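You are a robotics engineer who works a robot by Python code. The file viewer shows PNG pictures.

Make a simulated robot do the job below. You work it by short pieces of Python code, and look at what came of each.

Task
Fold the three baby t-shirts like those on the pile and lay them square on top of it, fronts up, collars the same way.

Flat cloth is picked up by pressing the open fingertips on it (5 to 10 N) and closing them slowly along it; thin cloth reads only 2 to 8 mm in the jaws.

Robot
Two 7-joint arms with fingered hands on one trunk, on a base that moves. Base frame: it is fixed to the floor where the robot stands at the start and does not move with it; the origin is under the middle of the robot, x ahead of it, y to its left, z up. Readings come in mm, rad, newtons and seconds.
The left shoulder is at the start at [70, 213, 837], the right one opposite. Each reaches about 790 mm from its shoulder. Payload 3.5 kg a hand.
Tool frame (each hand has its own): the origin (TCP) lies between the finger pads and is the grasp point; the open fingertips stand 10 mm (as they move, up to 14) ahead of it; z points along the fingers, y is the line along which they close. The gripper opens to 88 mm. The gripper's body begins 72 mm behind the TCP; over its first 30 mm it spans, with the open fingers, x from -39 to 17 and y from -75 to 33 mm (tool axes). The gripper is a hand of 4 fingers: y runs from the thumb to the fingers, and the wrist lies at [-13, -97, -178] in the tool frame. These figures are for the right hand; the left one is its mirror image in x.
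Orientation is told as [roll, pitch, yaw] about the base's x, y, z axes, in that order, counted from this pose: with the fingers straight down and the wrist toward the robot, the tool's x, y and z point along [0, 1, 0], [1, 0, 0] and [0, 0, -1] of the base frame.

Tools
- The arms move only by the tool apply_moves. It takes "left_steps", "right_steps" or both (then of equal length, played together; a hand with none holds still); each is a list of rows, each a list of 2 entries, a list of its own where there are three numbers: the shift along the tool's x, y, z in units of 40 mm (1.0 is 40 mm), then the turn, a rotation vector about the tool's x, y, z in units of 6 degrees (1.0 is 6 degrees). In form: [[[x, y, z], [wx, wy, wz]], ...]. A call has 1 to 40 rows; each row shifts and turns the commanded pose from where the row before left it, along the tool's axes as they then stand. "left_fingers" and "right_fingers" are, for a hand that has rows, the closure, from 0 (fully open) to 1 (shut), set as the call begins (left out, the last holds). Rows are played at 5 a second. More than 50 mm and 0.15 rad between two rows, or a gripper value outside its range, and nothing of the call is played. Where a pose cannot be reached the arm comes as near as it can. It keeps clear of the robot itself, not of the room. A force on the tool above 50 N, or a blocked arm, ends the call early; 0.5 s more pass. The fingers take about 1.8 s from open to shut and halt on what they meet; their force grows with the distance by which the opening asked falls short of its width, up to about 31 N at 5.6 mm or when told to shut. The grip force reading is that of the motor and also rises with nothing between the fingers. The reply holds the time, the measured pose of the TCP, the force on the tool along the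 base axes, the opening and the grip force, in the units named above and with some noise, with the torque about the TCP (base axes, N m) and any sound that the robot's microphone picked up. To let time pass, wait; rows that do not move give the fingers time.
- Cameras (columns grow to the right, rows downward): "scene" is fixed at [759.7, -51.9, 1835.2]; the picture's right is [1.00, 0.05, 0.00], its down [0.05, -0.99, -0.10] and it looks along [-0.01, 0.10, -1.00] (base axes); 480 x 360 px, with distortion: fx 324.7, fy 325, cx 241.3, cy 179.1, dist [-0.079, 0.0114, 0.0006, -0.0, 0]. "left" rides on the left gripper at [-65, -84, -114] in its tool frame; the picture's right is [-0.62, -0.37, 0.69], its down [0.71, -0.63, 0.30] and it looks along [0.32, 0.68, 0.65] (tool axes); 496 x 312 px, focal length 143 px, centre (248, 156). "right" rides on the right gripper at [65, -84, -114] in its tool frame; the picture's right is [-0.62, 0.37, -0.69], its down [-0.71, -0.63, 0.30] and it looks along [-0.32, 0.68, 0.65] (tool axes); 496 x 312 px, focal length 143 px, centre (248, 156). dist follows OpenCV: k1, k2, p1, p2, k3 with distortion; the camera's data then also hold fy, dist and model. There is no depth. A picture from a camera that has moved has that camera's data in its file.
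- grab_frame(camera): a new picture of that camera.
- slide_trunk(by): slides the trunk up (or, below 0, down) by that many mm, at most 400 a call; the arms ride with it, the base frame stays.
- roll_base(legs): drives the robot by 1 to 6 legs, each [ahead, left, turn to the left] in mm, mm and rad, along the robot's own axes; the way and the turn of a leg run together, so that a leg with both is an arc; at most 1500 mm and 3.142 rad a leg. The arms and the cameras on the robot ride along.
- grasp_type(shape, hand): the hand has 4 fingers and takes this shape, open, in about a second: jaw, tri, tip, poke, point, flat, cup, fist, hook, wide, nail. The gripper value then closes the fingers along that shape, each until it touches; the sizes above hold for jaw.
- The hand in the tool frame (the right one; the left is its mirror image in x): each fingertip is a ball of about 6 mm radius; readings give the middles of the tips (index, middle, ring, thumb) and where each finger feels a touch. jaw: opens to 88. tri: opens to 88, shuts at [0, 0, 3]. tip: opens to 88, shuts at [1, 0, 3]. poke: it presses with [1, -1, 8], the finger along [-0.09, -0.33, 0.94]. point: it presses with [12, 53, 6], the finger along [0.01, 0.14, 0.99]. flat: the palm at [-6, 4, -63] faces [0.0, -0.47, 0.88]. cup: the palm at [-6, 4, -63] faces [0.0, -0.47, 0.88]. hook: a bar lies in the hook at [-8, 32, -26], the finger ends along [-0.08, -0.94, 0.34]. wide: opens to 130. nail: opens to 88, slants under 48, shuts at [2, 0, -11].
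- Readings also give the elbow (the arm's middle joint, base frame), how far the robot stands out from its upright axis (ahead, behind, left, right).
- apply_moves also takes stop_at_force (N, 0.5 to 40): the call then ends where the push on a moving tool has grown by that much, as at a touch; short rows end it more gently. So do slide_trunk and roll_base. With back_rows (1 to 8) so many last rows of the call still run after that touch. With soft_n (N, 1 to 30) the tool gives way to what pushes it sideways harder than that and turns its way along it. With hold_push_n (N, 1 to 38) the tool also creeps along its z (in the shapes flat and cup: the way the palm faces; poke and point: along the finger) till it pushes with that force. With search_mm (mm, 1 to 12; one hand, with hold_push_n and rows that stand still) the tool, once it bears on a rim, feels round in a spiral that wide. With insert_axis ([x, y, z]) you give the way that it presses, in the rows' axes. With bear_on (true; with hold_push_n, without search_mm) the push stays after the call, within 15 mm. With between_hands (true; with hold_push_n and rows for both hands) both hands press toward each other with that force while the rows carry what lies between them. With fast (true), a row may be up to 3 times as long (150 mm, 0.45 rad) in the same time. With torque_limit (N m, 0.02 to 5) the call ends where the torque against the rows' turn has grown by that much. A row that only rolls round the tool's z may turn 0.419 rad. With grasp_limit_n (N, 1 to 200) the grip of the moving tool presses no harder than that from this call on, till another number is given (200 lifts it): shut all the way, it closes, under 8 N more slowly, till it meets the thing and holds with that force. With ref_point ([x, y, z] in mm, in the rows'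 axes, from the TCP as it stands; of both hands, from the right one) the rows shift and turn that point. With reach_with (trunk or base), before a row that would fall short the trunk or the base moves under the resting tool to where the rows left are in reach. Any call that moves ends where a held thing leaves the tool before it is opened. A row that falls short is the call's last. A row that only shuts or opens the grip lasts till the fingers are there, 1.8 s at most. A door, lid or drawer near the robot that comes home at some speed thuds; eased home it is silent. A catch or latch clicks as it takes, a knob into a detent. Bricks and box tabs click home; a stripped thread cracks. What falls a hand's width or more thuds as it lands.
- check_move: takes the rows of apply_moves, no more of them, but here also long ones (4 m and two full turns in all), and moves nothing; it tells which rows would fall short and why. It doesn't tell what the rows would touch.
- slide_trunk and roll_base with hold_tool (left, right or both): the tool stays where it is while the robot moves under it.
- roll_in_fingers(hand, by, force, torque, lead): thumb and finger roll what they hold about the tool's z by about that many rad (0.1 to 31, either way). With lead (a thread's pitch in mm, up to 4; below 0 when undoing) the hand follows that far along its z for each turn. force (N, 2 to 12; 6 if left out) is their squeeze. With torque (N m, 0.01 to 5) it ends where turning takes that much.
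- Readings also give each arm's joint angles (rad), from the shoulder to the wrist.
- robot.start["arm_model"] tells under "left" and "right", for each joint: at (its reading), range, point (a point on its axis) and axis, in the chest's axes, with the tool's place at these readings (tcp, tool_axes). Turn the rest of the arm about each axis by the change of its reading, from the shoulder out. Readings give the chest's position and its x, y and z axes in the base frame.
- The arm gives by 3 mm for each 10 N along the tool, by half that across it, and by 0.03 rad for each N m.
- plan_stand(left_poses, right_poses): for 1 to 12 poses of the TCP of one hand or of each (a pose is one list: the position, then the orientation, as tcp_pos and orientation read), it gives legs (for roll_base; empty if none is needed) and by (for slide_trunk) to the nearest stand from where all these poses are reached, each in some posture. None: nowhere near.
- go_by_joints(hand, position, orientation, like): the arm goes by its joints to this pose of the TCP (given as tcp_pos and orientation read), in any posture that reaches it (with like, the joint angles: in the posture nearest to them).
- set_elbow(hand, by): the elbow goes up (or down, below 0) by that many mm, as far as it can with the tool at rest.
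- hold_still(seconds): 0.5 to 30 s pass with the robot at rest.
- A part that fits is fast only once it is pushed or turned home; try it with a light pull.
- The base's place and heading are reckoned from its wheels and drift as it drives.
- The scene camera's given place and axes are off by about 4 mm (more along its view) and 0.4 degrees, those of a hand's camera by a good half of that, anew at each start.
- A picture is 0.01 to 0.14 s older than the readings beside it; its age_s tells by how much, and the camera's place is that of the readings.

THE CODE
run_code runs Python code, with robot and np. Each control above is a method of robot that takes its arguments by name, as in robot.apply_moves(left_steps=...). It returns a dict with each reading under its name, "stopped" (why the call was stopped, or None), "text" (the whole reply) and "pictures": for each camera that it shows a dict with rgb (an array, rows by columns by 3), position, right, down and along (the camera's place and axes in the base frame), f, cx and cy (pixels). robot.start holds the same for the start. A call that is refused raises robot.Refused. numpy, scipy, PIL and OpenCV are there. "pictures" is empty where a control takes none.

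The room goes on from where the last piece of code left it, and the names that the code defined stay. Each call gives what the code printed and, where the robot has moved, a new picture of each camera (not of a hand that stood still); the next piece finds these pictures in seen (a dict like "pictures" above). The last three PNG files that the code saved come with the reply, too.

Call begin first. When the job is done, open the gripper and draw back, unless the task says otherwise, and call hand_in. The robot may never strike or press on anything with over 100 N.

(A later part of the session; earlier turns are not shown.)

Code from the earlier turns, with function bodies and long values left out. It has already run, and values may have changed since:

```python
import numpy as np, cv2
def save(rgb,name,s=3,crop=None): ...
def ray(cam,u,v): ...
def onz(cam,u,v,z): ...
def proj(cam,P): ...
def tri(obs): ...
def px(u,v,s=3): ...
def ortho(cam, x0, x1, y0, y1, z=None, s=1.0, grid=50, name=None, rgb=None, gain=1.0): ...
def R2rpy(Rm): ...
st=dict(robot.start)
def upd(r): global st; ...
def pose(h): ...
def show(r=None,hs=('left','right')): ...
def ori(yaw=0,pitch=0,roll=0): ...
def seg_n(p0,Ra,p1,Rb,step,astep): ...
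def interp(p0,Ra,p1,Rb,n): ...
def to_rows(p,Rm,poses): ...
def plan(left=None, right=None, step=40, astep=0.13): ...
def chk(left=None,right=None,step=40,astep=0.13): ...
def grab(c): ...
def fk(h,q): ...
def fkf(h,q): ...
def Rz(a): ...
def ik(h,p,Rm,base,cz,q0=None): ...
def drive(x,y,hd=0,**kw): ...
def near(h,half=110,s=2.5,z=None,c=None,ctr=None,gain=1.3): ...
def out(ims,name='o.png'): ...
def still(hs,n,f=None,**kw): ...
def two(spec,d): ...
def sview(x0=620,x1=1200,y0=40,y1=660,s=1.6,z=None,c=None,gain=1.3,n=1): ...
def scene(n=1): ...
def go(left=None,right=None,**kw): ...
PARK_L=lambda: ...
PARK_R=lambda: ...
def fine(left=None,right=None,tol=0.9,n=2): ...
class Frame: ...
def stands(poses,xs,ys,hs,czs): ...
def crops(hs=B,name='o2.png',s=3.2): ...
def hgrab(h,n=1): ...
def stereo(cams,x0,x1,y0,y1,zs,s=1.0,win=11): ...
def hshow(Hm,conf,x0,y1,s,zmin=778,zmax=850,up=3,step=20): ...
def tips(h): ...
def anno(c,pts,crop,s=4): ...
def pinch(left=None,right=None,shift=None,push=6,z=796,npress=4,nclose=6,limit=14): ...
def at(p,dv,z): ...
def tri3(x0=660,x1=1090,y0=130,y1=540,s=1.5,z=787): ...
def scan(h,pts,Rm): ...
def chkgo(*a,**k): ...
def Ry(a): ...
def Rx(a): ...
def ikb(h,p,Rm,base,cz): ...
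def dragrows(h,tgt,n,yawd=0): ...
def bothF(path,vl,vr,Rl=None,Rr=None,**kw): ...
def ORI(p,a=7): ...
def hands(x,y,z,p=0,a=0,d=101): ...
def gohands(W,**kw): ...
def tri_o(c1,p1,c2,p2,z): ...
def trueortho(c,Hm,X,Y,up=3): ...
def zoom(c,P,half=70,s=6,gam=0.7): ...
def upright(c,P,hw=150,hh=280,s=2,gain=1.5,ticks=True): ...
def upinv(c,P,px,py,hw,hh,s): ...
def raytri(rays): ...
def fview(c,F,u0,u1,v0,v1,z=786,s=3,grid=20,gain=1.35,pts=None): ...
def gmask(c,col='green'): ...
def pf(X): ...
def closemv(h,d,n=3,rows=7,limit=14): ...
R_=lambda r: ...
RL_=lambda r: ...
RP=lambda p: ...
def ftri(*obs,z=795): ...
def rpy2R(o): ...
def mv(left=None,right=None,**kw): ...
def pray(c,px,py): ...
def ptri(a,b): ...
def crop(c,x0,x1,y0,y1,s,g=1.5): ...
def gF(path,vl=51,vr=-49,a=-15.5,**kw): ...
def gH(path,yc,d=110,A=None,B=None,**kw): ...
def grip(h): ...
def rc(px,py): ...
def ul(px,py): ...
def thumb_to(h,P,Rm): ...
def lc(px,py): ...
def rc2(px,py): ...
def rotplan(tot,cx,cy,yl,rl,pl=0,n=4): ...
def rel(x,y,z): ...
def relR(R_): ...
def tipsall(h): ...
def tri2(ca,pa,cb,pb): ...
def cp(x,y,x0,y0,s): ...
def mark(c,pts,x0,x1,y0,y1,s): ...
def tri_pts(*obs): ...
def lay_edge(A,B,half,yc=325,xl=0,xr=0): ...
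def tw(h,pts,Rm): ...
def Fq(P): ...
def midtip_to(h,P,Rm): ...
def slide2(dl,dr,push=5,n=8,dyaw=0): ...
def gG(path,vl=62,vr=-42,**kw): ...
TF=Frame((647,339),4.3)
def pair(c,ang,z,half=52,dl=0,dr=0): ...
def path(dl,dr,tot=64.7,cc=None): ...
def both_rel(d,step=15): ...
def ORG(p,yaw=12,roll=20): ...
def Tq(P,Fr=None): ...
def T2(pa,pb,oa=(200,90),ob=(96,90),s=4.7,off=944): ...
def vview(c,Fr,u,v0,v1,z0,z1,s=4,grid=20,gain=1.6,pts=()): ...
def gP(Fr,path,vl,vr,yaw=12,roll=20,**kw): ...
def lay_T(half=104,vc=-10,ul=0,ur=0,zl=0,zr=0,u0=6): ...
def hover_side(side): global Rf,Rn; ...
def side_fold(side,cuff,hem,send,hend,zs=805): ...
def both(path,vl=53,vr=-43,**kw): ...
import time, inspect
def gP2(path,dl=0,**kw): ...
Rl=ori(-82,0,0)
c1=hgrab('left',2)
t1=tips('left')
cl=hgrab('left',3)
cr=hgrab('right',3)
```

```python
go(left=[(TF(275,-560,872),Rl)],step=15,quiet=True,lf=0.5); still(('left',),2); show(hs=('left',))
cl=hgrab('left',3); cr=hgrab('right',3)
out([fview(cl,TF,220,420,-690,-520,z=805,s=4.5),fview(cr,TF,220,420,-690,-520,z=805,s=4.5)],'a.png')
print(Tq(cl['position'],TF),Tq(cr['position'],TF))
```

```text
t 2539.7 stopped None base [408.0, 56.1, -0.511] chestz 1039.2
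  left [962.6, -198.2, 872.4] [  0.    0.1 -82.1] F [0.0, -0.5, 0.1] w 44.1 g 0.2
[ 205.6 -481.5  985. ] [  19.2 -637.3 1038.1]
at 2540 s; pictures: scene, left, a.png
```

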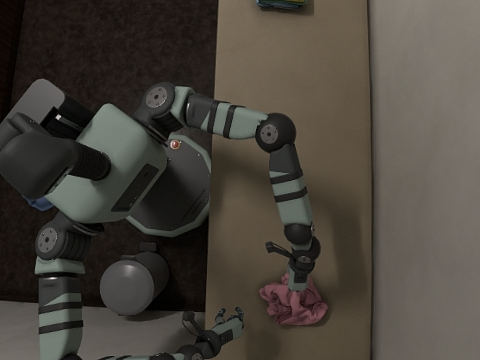

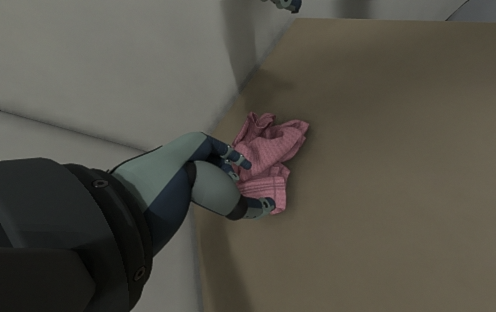

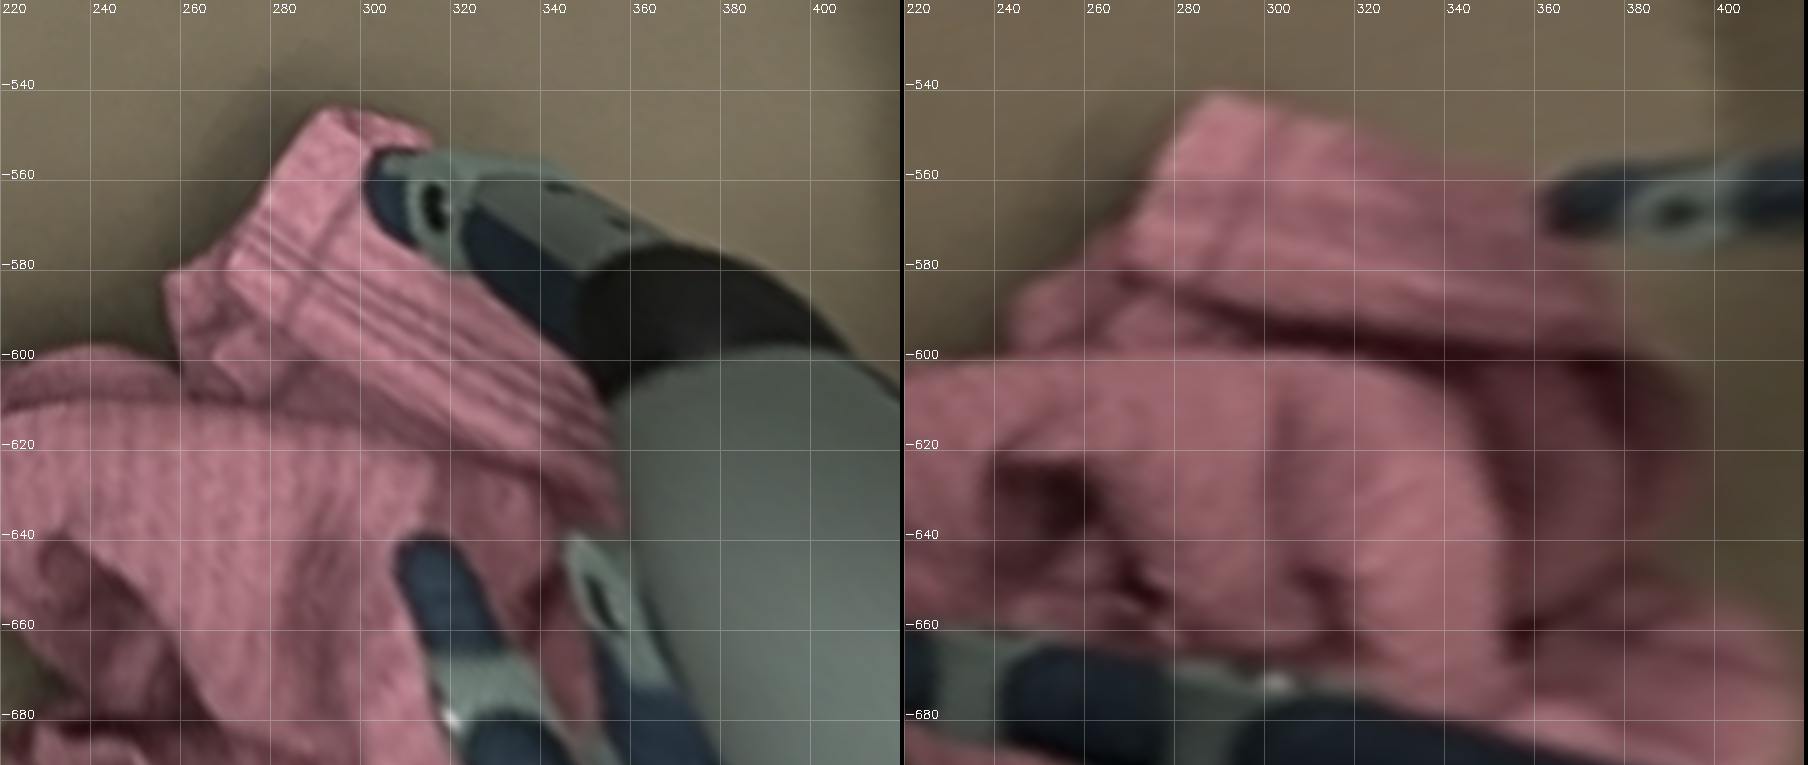

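```python
upd(robot.grasp_type(shape='tri',hand='left'))
Rl=ori(-98,0,0)
go(left=[(TF(288,-577,845),Rl)],step=15,quiet=True,lf=0.7); still(('left',),4); show(hs=('left',)); print(st['left_fingertips'])
go(left=[(TF(288,-577,802),Rl)],step=8,quiet=True); show(hs=('left',))
still(('left',),3,hold_push_n=3); show(hs=('left',))
c1=hgrab('left',2); t1=tipsall('left')
still(('left',),6,f=1.0,grasp_limit_n=14,hold_push_n=3); show(hs=('left',)); print(st['left_fingertips'])
go(left=[(TF(290,-572,850),Rl)],step=8,quiet=True); show(hs=('left',)); print(st['left_fingertips'])
cl=hgrab('left',3); cr=hgrab('right',3)
out([fview(c1,TF,220,420,-690,-520,z=800,s=4,pts=t1),fview(cl,TF,220,420,-690,-520,z=840,s=4)],'a.png')
out([crop(cr,180,60,340,200,5)],'b.png') if False else None
```

```text
t 2542.8 stopped None base [408.0, 56.1, -0.511] chestz 1039.2
  left [977.4, -216.0, 843.8] [  0.4  -0.3 -98. ] F [-0.2, 0.0, -0.8] w 26.6 g 0.0
[[-6.9, 19.1, 3.9], [6.5, 19.0, 3.5], [21.5, -6.0, -47.0], [0.0, -20.2, 2.5]]
t 2544.3 stopped None base [408.0, 56.1, -0.511] chestz 1039.2
  left [978.1, -214.7, 802.4] [ -0.3   0.1 -98.1] F [0.6, 0.4, 1.3] w 26.8 g 0.0
t 2545.2 stopped None base [408.0, 56.1, -0.511] chestz 1039.2
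  left [977.3, -213.7, 799.3] [ -0.3   0.1 -98.1] F [0.5, 0.5, 0.7] w 28.0 g 0.0
t 2548.0 stopped None base [408.0, 56.1, -0.511] chestz 1039.2
  left [976.8, -216.6, 798.3] [ -0.3   0.1 -98. ] F [-1.4, -0.4, 2.3] w 0.0 g 13.6
[[-8.8, -1.1, 2.8], [7.1, 3.7, 4.7], [20.6, -5.4, -52.2], [0.4, -11.1, 3.7]]
t 2549.9 stopped None base [408.0, 56.1, -0.511] chestz 1039.2
  left [979.4, -207.8, 849.2] [ -0.3   0.1 -98. ] F [-0.3, 0.4, -1.0] w 0.0 g 13.7
[[-9.0, -0.7, 1.2], [7.1, 3.7, 4.7], [20.8, -2.7, -55.2], [0.4, -11.1, 3.7]]
at 2550 s; pictures: scene, left, a.png
```

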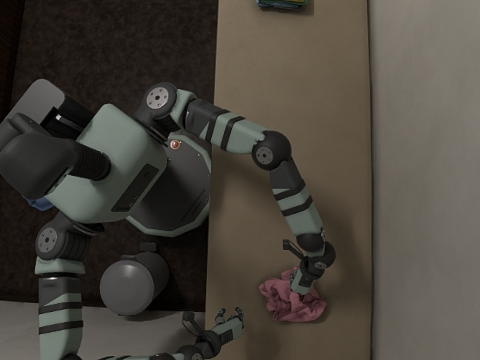

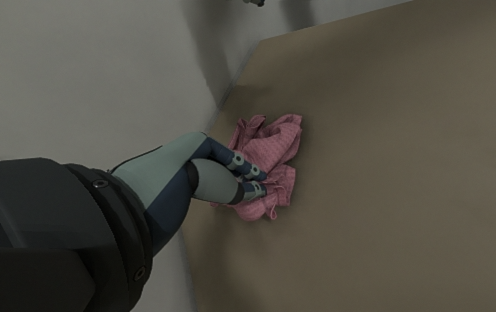

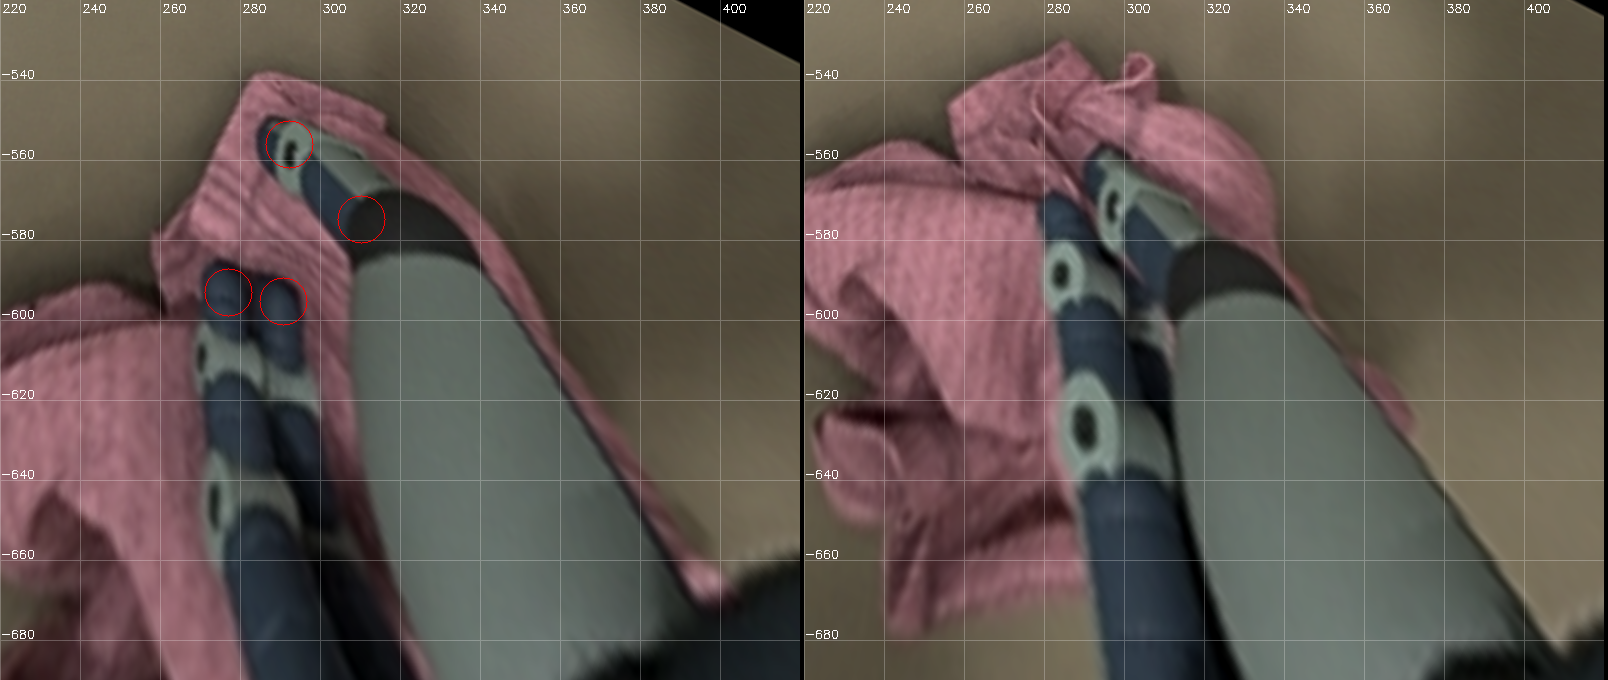

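```python
go(left=[(TF(280,-560,920),ori(-90,0,0)),(TF(250,-540,1010),ori(-75,0,0))],right=[(TF(90,-650,960),ori(25,0,15))],step=16,quiet=True); show(); print(st['left_fingertips'])
cl=hgrab('left',3); cr=hgrab('right',3)
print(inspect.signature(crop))
```

```text
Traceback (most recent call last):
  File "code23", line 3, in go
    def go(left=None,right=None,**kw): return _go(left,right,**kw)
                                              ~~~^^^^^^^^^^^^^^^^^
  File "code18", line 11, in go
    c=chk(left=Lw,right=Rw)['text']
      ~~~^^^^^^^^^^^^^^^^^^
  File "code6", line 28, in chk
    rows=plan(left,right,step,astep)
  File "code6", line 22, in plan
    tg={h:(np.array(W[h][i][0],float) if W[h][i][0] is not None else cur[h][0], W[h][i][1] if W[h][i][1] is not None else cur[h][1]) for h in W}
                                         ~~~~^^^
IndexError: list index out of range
at 2550 s; pictures: none, as the robot has not moved
```

```python
go(left=[(TF(280,-560,920),ori(-90,0,0)),(TF(250,-540,1010),ori(-75,0,0))],right=[(TF(100,-655,930),ori(18,0,15)),(TF(90,-650,960),ori(25,0,15))],step=16,quiet=True); show(); print(st['left_fingertips'])
```

```text
t 2553.0 stopped None base [408.0, 56.1, -0.511] chestz 1039.5
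  left [937.5, -180.1, 1008.5] [  0.3  -0.4 -75.1] F [0.6, -0.1, 0.5] w 0.0 g 13.9
  right [785.7, -303.2, 958.3] [15.4 -0.1 24.9] F [0.7, -0.2, -0.4] w 25.3 g 0.0
[[-8.6, -1.7, 2.8], [7.1, 3.7, 4.7], [20.8, -2.7, -55.2], [2.4, -10.9, 4.2]]
at 2553 s; pictures: scene, right, left
```

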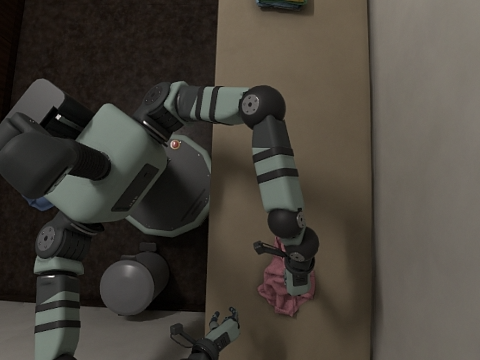

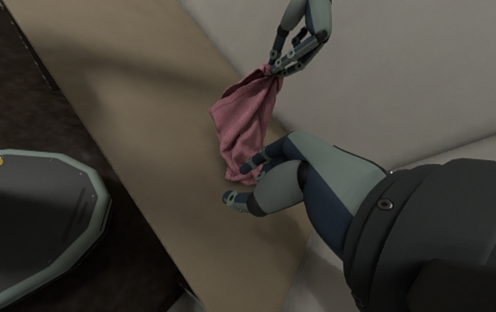

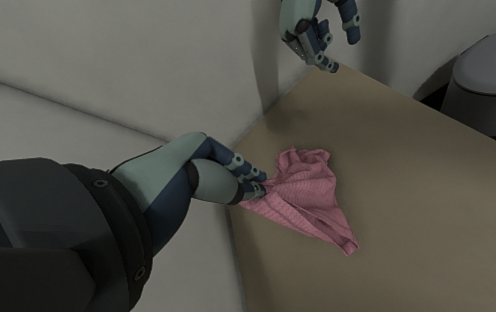

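```python
upd(robot.slide_trunk(by=200)); show(); print(st['left_fingertips'])
go(left=[(TF(220,-470,1245),ori(-55,0,-5))],right=[(TF(90,-620,1160),ori(10,0,15))],step=16,quiet=True); show(); print(st['left_fingertips'])
print(rel(0,0,0), Rz(-np.degrees(st['robot x, y, heading'][2]))@(pose('left')[0]-rel(0,0,0)))
```

```text
t 2557.0 stopped None base [408.0, 56.1, -0.511] chestz 1237.6
  left [937.6, -179.5, 1207.7] [  0.2  -0.3 -75.1] F [-0.7, 0.0, -0.8] w 0.0 g 14.2
  right [785.4, -302.9, 1158.4] [15.4 -0.1 24.9] F [0.8, 0.8, 1.1] w 25.3 g 0.0
[[-8.6, -1.7, 2.8], [7.1, 3.7, 4.7], [20.8, -2.7, -55.2], [2.7, -9.7, 3.1]]
t 2559.5 stopped None base [408.0, 56.1, -0.511] chestz 1237.1
  left [900.0, -113.6, 1246.7] [ -4.5   0.1 -54.7] F [0.4, -0.7, -1.0] w 0.0 g 13.8
  right [782.7, -272.3, 1161.3] [15.  -0.2 10. ] F [0.2, -0.5, 0.8] w 25.3 g 0.0
[[-8.4, -2.0, 2.2], [7.1, 3.7, 4.7], [20.8, -2.7, -55.2], [2.7, -9.6, 3.6]]
[408.   56.1   0. ] [ 512.14164199   92.59065037 1246.7       ]
at 2560 s; pictures: scene, right, left
```

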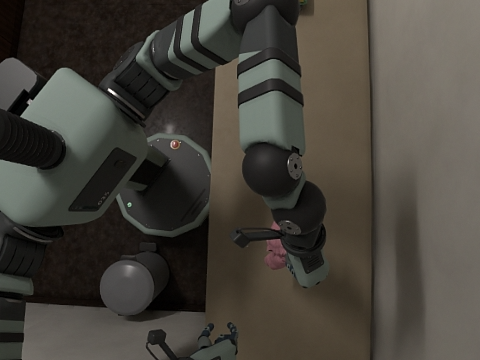

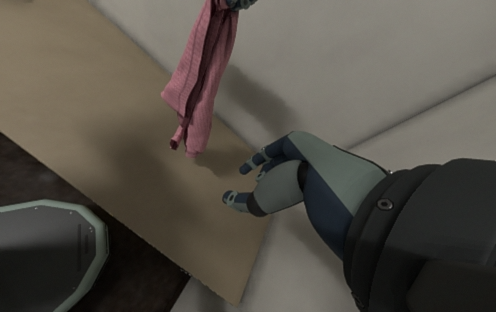

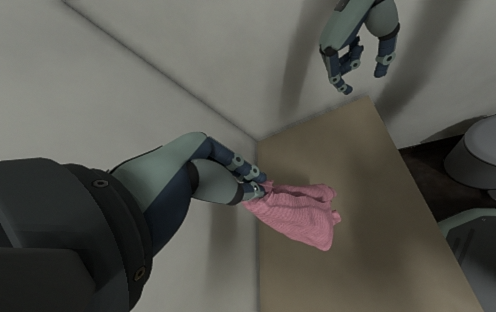

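```python
upd(robot.roll_base(legs=[[0,0,float(np.radians(4.3)-st['robot x, y, heading'][2])]])); show()
b=TF(-370,-40,0); drive(b[0],b[1],4.3)
go(left=[(rel(500,60,1245),relR(ori(-20,0,-10)))],right=[(rel(400,-150,1040),relR(ori(35,-30,0)))],step=18,quiet=True); still(('left','right'),4); show(); print(st['left_fingertips'])
cl=hgrab('left',3); cr=hgrab('right',3)
out([crop(cr,60,330,0,260,3.5),crop(cl,180,400,120,312,3.5)],'a.png')
```

```text
t 2562.9 stopped None base [404.4, 49.9, 0.088] chestz 1236.4
  left [907.1, 190.9, 1247.8] [ -4.6   0.1 -20.5] F [-0.3, 0.6, -0.8] w 0.0 g 13.9
  right [901.4, -3.3, 1161.1] [14.9 -0.2 44.5] F [0.2, 0.6, -0.1] w 25.3 g 0.1
base [282.9, 278.1, 0.09] None
NOT MOVED: right hand would fall short: row 5 (row 5: joint 4 at its end (1 is at the shoulder); short by 32.0 mm and 0.122 rad; the last pose is in reach with the trunk moved by -250.0 mm; with reach_with the robot looks for a place from which the rows are in reach)
left fingertips at the last pose, as now bent (base frame): [[771.0, 373.0, 1244.0], [782.0, 386.0, 1237.0], [781.0, 411.0, 1295.0], [767.0, 386.0, 1241.0]]
right fingertips at the last pose, as now bent (base frame): [[711.0, 176.0, 1045.0], [684.0, 144.0, 1072.0], [688.0, 129.0, 1077.0], [684.0, 154.0, 1026.0]]
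Traceback (most recent call last):
  File "code472", line 3, in <module>
    go(left=[(rel(500,60,1245),relR(ori(-20,0,-10)))],right=[(rel(400,-150,1040),relR(ori(35,-30,0)))],step=18,quiet=True); still(('left','right'),4); show(); print(st['left_fingertips'])
    ~~^^^^^^^^^^^^^^^^^^^^^^^^^^^^^^^^^^^^^^^^^^^^^^^^^^^^^^^^^^^^^^^^^^^^^^^^^^^^^^^^^^^^^^^^^^^^^^^^^^^^^^^^^^^^^^^^^^^^
  File "code23", line 3, in go
    def go(left=None,right=None,**kw): return _go(left,right,**kw)
                                              ~~~^^^^^^^^^^^^^^^^^
  File "code18", line 12, in go
    if not c.startswith('every'): print('NOT MOVED:',c); raise RuntimeError('unreachable')
                                                         ^^^^^^^^^^^^^^^^^^^^^^^^^^^^^^^^^
RuntimeError: unreachable
at 2566 s; pictures: scene, right, left
```

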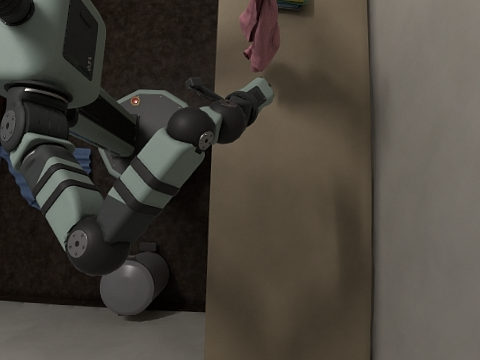

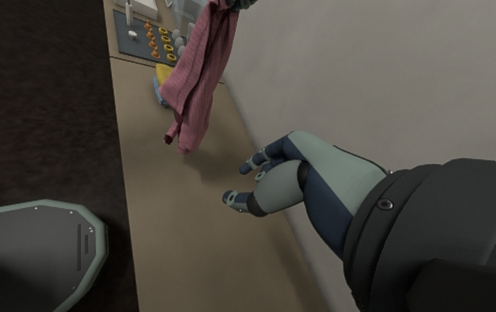

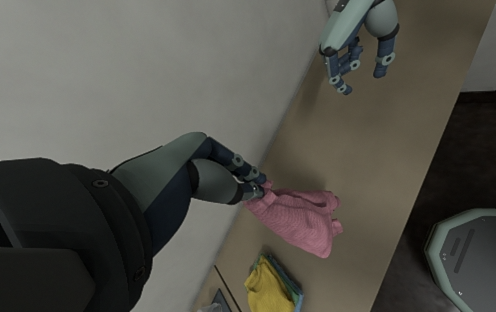

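```python
go(left=[(rel(510,60,1245),relR(ori(-12,0,-10)))],right=[(rel(520,-90,1000),relR(ori(15,0,10)))],step=18,quiet=True); still(('left','right'),4); show(); print(st['left_fingertips'])
cl=hgrab('left',3); cr=hgrab('right',3)
out([crop(cr,0,330,0,260,3.2),crop(cl,180,400,120,312,3.5)],'a.png')
```

```text
t 2572.4 stopped None base [283.0, 278.0, 0.09] chestz 1236.1
  left [786.2, 381.1, 1243.1] [-9.7 -0.2 -7.1] F [0.4, -0.1, 0.0] w 0.0 g 14.0
  right [811.2, 233.6, 998.4] [10.1 -0.2 20.1] F [0.7, -0.5, -0.4] w 25.3 g 0.1
[[-6.5, -4.0, 1.2], [8.5, 3.9, 5.5], [20.8, -2.7, -55.2], [4.0, -9.1, 2.8]]
at 2572 s; pictures: scene, right, left, a.png
```

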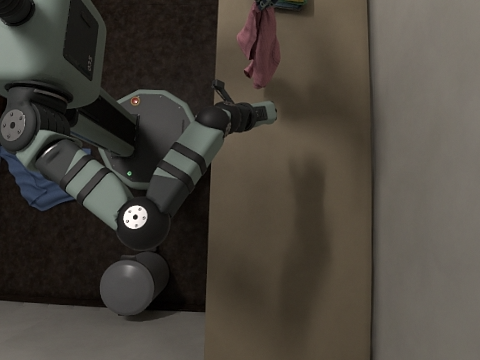

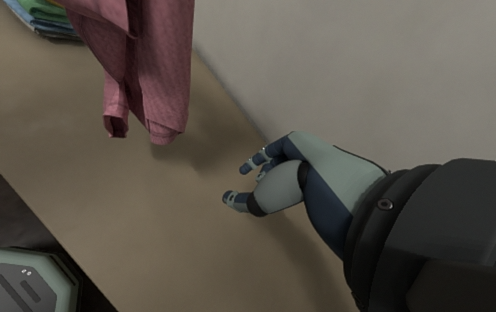

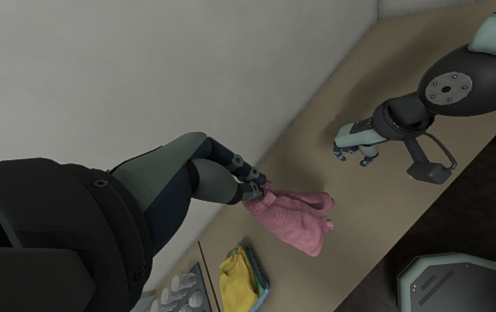

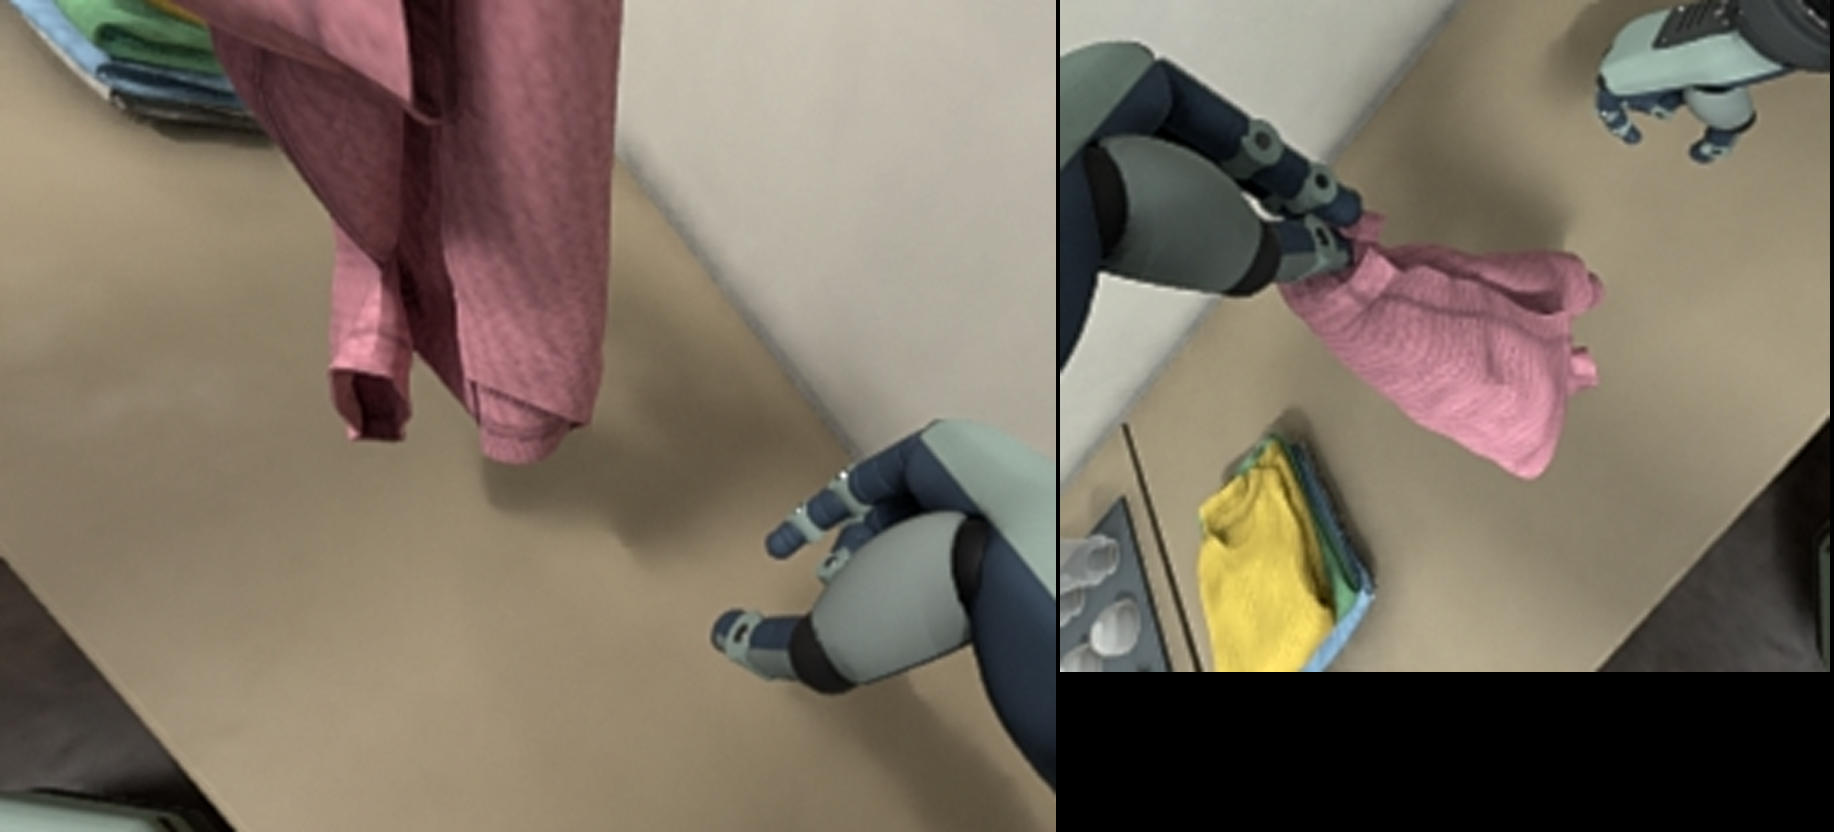

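```python
go(right=[(rel(505,-85,1050),relR(ori(0,0,60)))],step=20,quiet=True,rf=0.3); still(('right',),2); show(); print(st['left_fingertips'])
cl=hgrab('left',3); cr=hgrab('right',3); cs=scene(3)
out([crop(cr,60,330,30,290,3.2),crop(cl,220,380,150,290,5),crop(cs,220,300,0,100,6)],'a.png')
```

```text
t 2575.2 stopped None base [283.0, 278.0, 0.09] chestz 1238.9
  left [786.1, 380.8, 1245.2] [-9.7 -0.2 -7.1] F [-0.5, -0.6, -0.2] w 0.0 g 13.7
  right [793.3, 238.3, 1049.6] [59.9  0.3  5. ] F [0.0, -0.5, -0.2] w 63.3 g 0.1
[[-6.5, -4.0, 1.2], [8.5, 3.9, 5.5], [20.8, -2.7, -55.2], [4.0, -9.1, 2.8]]
at 2575 s; pictures: scene, right
```

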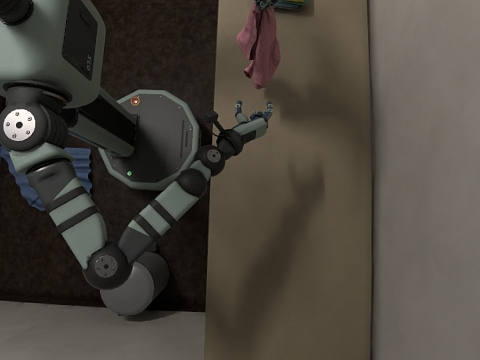

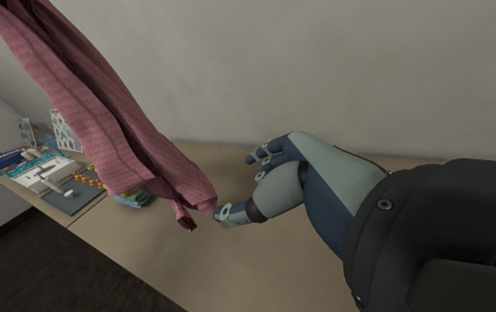

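```python
cl=hgrab('left',3); cr=hgrab('right',3); cs=scene(3)
out([crop(cr,0,240,0,250,3.6,1.8),crop(cl,220,380,150,290,5),],'c.png')
print(cr['position'],cl['position'])
```

```text
[ 718.1  166.2 1164.5] [ 698.3  345.9 1366.4]
at 2575 s; pictures: c.png
```

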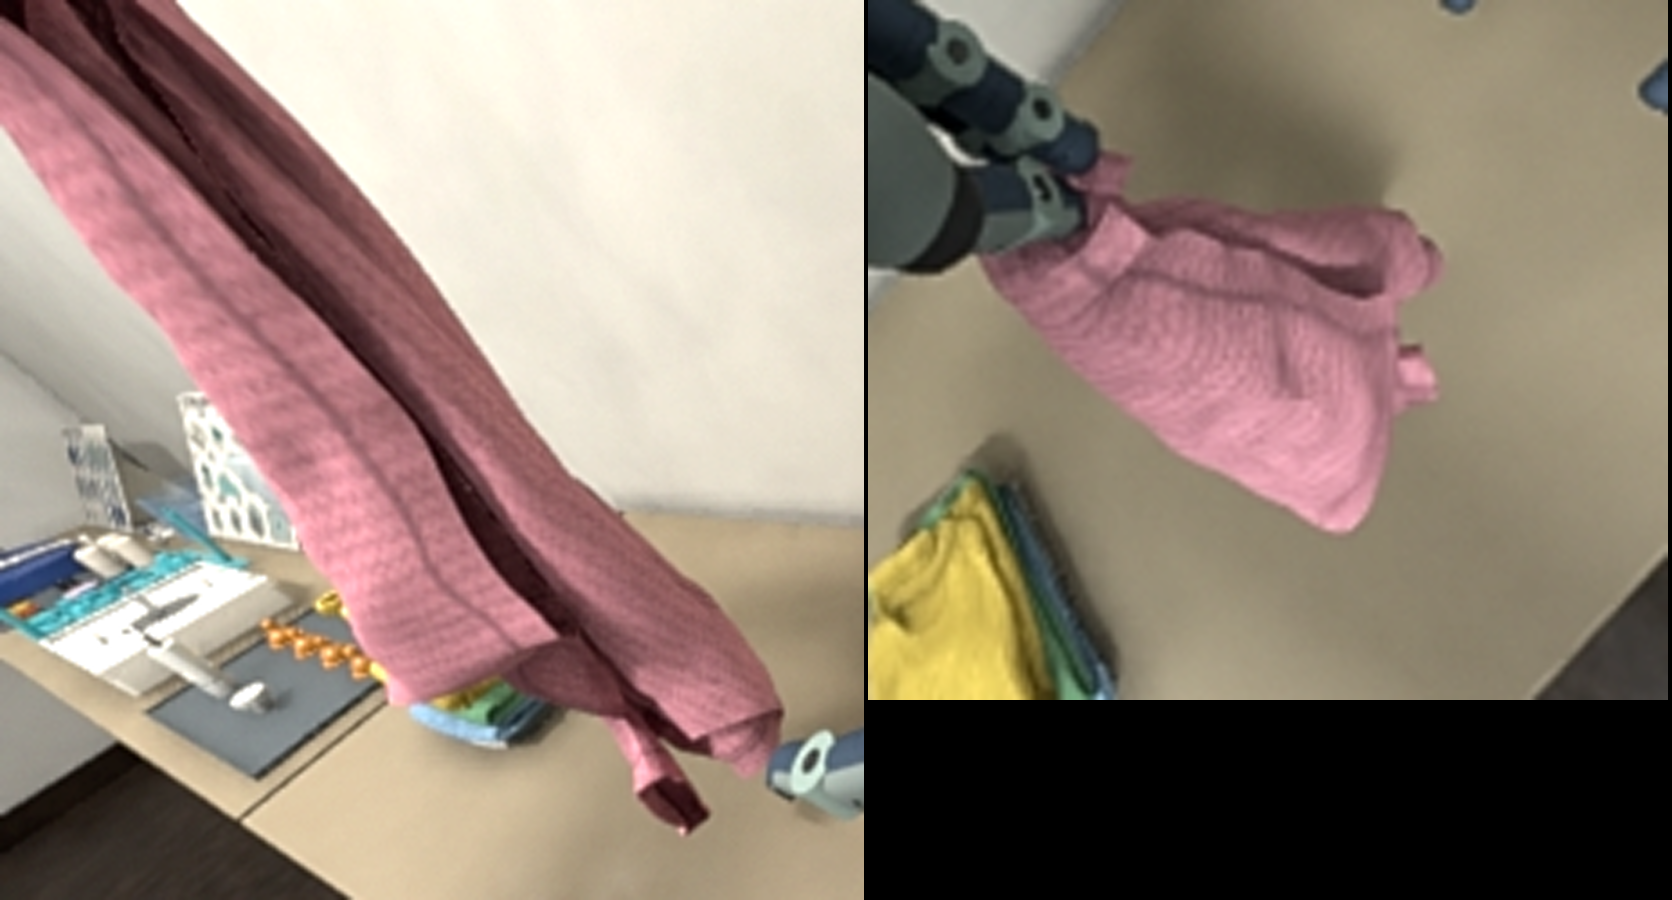

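```python
def unrel(P): return (Rz(-np.degrees(st['robot x, y, heading'][2]))@(np.array(P)-rel(0,0,0))).round(1)
for nm,pa,pb in [('corner',(156,177.5),(325.4,210)),('foldtip',(111,195),(315.4,256)),('stitch end',(143,178),(325,216)),('hem mid',(119,125),(310,208))]:
    t=tri2(cr,pa,cl,pb); print(nm,t, unrel(t[0] if isinstance(t,tuple) else t))
out([crop(cs,220,300,0,100,7)],'d.png')
```

```text
corner (array([ 767.8,  354.7, 1050.9]), [0.2, 0.2]) [ 489.7   32.8 1050.9]
foldtip (array([ 728.4,  429. , 1031.4]), [0.2, 0.2]) [ 457.2  110.4 1031.4]
stitch end (array([ 759.1,  362.9, 1057.4]), [0.5, 0.5]) [ 481.8   41.8 1057.4]
hem mid (array([ 772.5,  366.2, 1121.2]), [4.4, 4.4]) [ 495.4   43.8 1121.2]
at 2575 s; pictures: d.png
```

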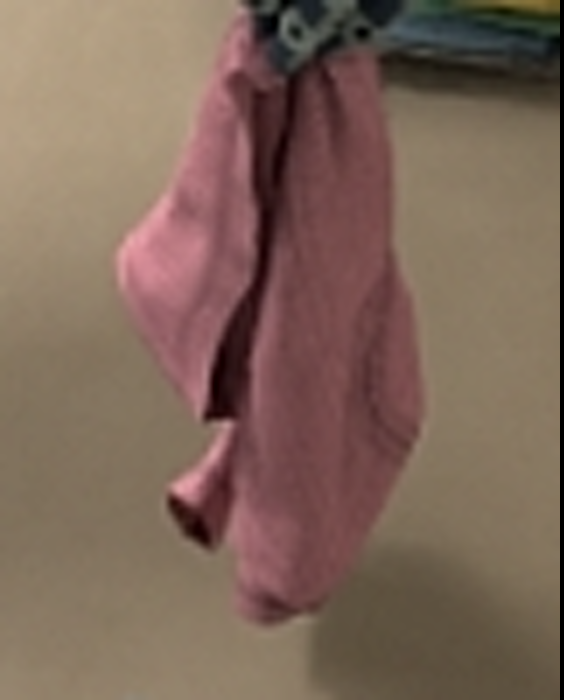

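```python
upd(robot.grasp_type(shape='tri',hand='right'))
Rg=relR(ori(20,0,72)); Pg=rel(487,45,1066); zt=Rg[:,2]
go(right=[(Pg-zt*55,Rg),(Pg-zt*28,Rg)],step=15,quiet=True,rf=0.62); still(('right',),2); show(); print(st['left_fingertips'])
cl=hgrab('left',3); cr=hgrab('right',3); cs=scene(3)
out([crop(cr,130,330,90,270,4,1.8),crop(cl,250,380,140,270,5),crop(cs,220,300,20,110,7)],'a.png')
```

```text
t 2579.0 stopped None base [283.0, 278.0, 0.09] chestz 1236.5
  left [785.5, 382.4, 1244.0] [-9.7 -0.2 -7.1] F [-0.4, -0.4, -0.4] w 0.0 g 13.7
  right [774.9, 343.9, 1075.5] [72.  -0.2 25.2] F [0.2, -0.3, 1.1] w 33.0 g 0.1
[[-6.5, -4.0, 1.2], [7.5, 5.2, 6.0], [20.8, -2.7, -55.2], [5.0, -8.8, 3.6]]
at 2579 s; pictures: scene, right
```

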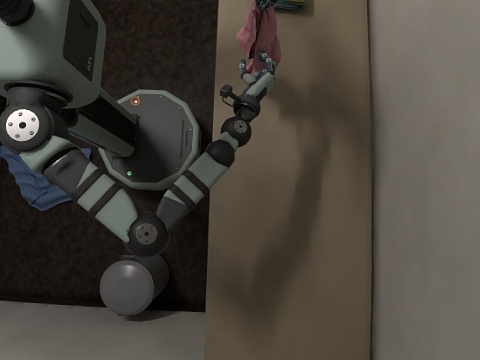

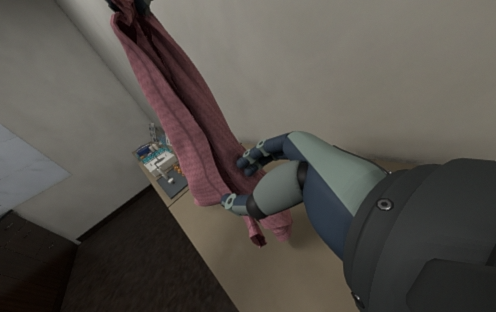

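```python
out([crop(cr,150,310,110,250,4.5,1.8),crop(cl,260,380,150,270,5),crop(cs,225,295,25,105,7)],'a.png')
```

```text
at 2579 s; pictures: a.png
```

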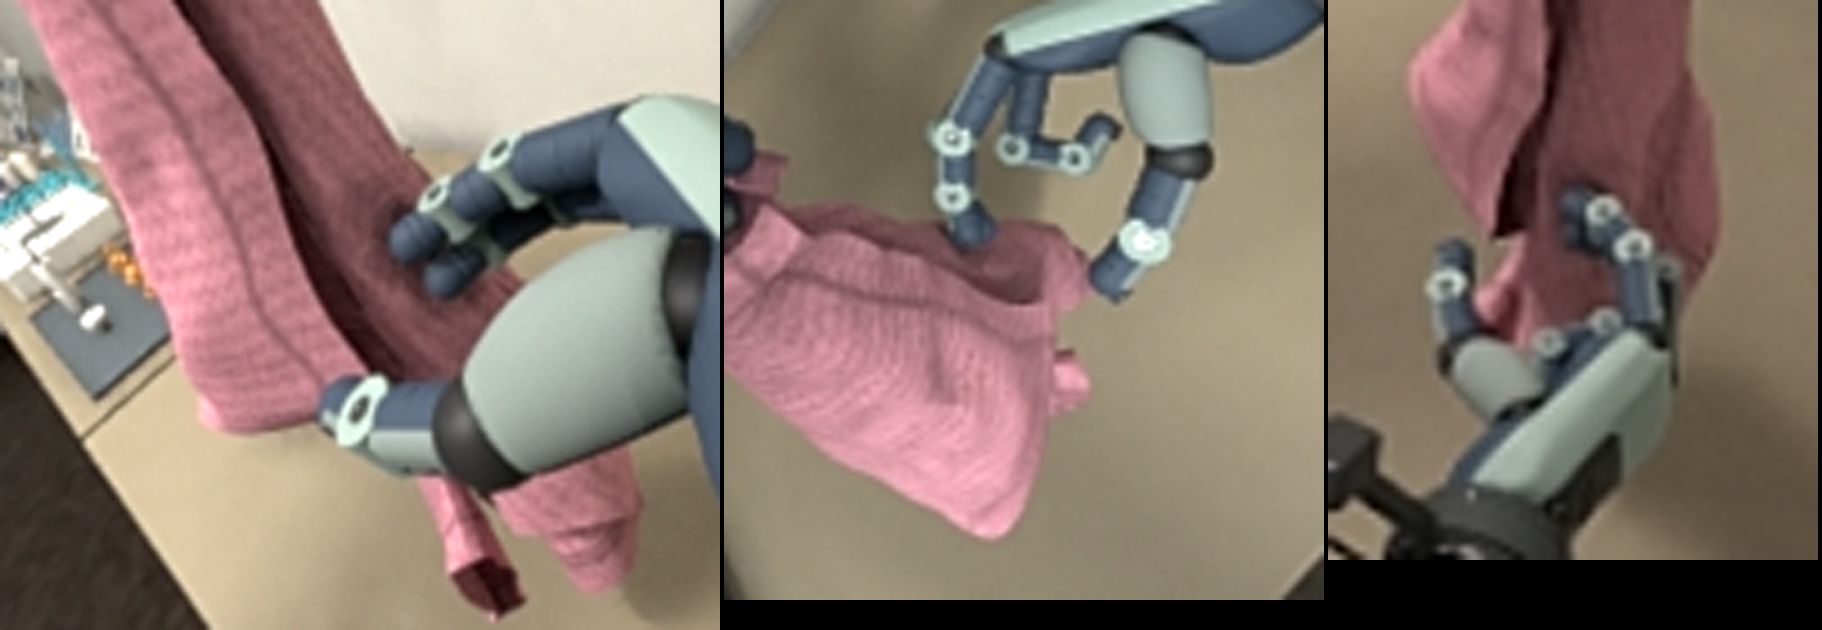

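```python
Pg=rel(490,46,1063)
go(right=[(Pg-zt*32,Rg)],step=6,quiet=True,rf=0.75); still(('right',),2)
go(right=[(Pg,Rg)],step=5,quiet=True); still(('right',),2); show(); print(st['left_fingertips'])
cl=hgrab('left',3); cr=hgrab('right',3); cs=scene(3)
out([crop(cr,170,310,120,250,5,1.8),crop(cl,270,370,160,260,6),crop(cs,230,290,25,95,8)],'a.png')
```

```text
t 2583.0 stopped None base [283.0, 278.0, 0.09] chestz 1236.5
  left [785.4, 382.5, 1244.0] [-9.7 -0.2 -7.1] F [0.1, 0.1, -0.5] w 0.0 g 14.4
  right [766.1, 367.5, 1062.3] [72.2  0.3 25.2] F [0.3, -0.3, -0.3] w 23.7 g 0.1
[[-6.5, -4.0, 1.2], [7.5, 5.2, 6.0], [20.8, -2.7, -55.2], [5.0, -8.8, 3.6]]
at 2583 s; pictures: scene, right, a.png
```

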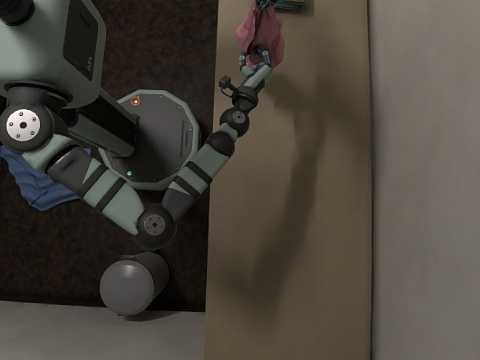

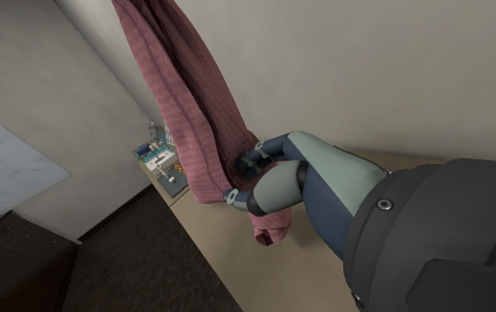

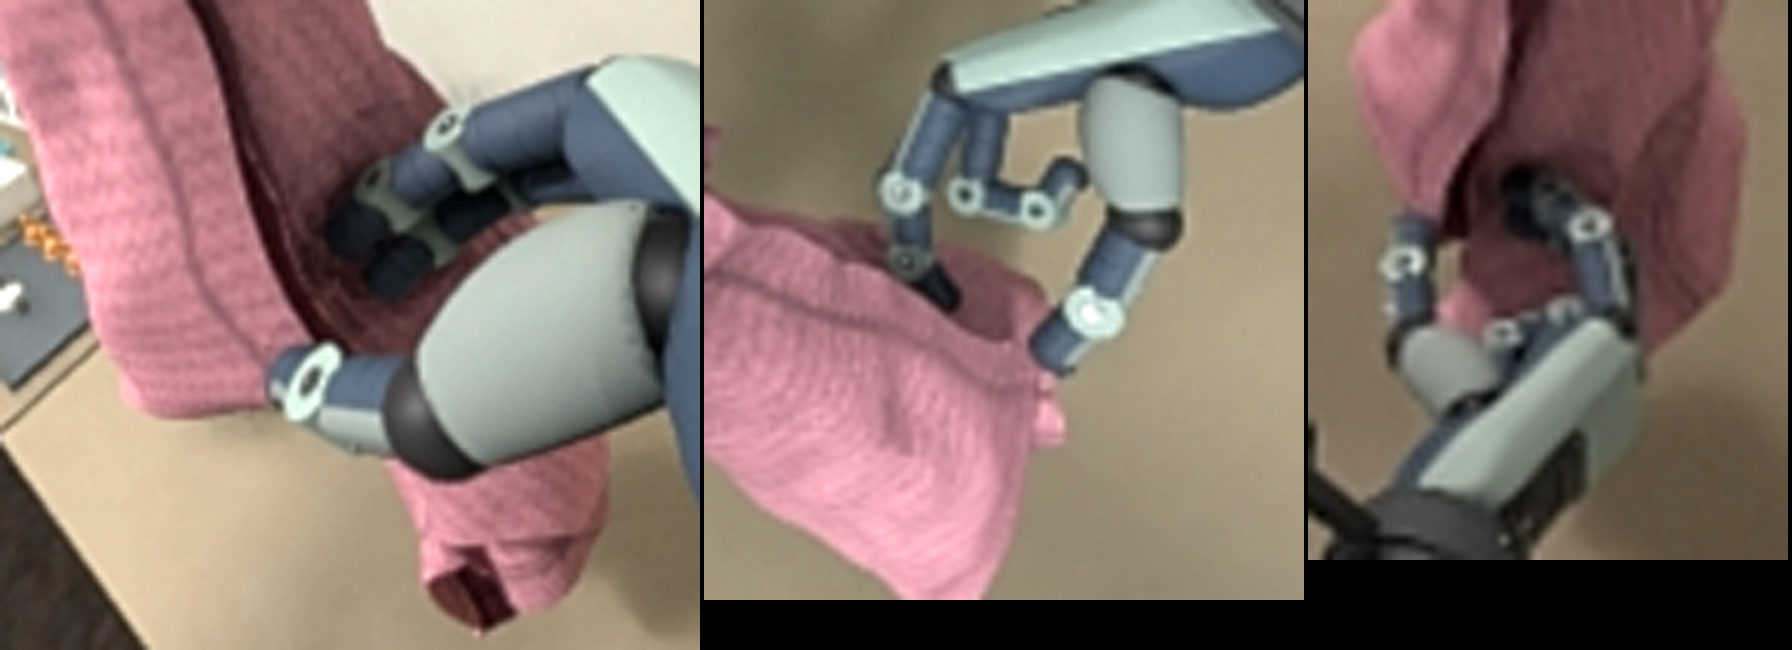

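```python
nn=Rg[:,1]
Pg2=Pg-nn*9+zt*2
go(right=[(Pg-zt*8-nn*4,Rg),(Pg-zt*6-nn*9,Rg),(Pg2,Rg)],step=4,quiet=True); still(('right',),3); show(); print(st['left_fingertips'])
cl=hgrab('left',3); cr=hgrab('right',3); cs=scene(3)
out([crop(cr,170,310,120,250,5,2.2),crop(cl,270,370,160,260,6),crop(cs,230,290,25,95,8)],'a.png')
```

```text
t 2585.6 stopped None base [283.0, 278.0, 0.09] chestz 1236.5
  left [785.4, 382.5, 1244.0] [-9.7 -0.2 -7.1] F [0.8, -0.5, -0.2] w 0.0 g 14.1
  right [759.1, 365.8, 1063.0] [71.6 -0.1 25.4] F [-0.4, -0.4, 0.2] w 23.7 g 0.0
[[-6.5, -4.0, 1.2], [7.5, 5.2, 6.0], [20.8, -2.7, -55.2], [5.0, -8.8, 3.6]]
at 2586 s; pictures: scene, right, a.png
```

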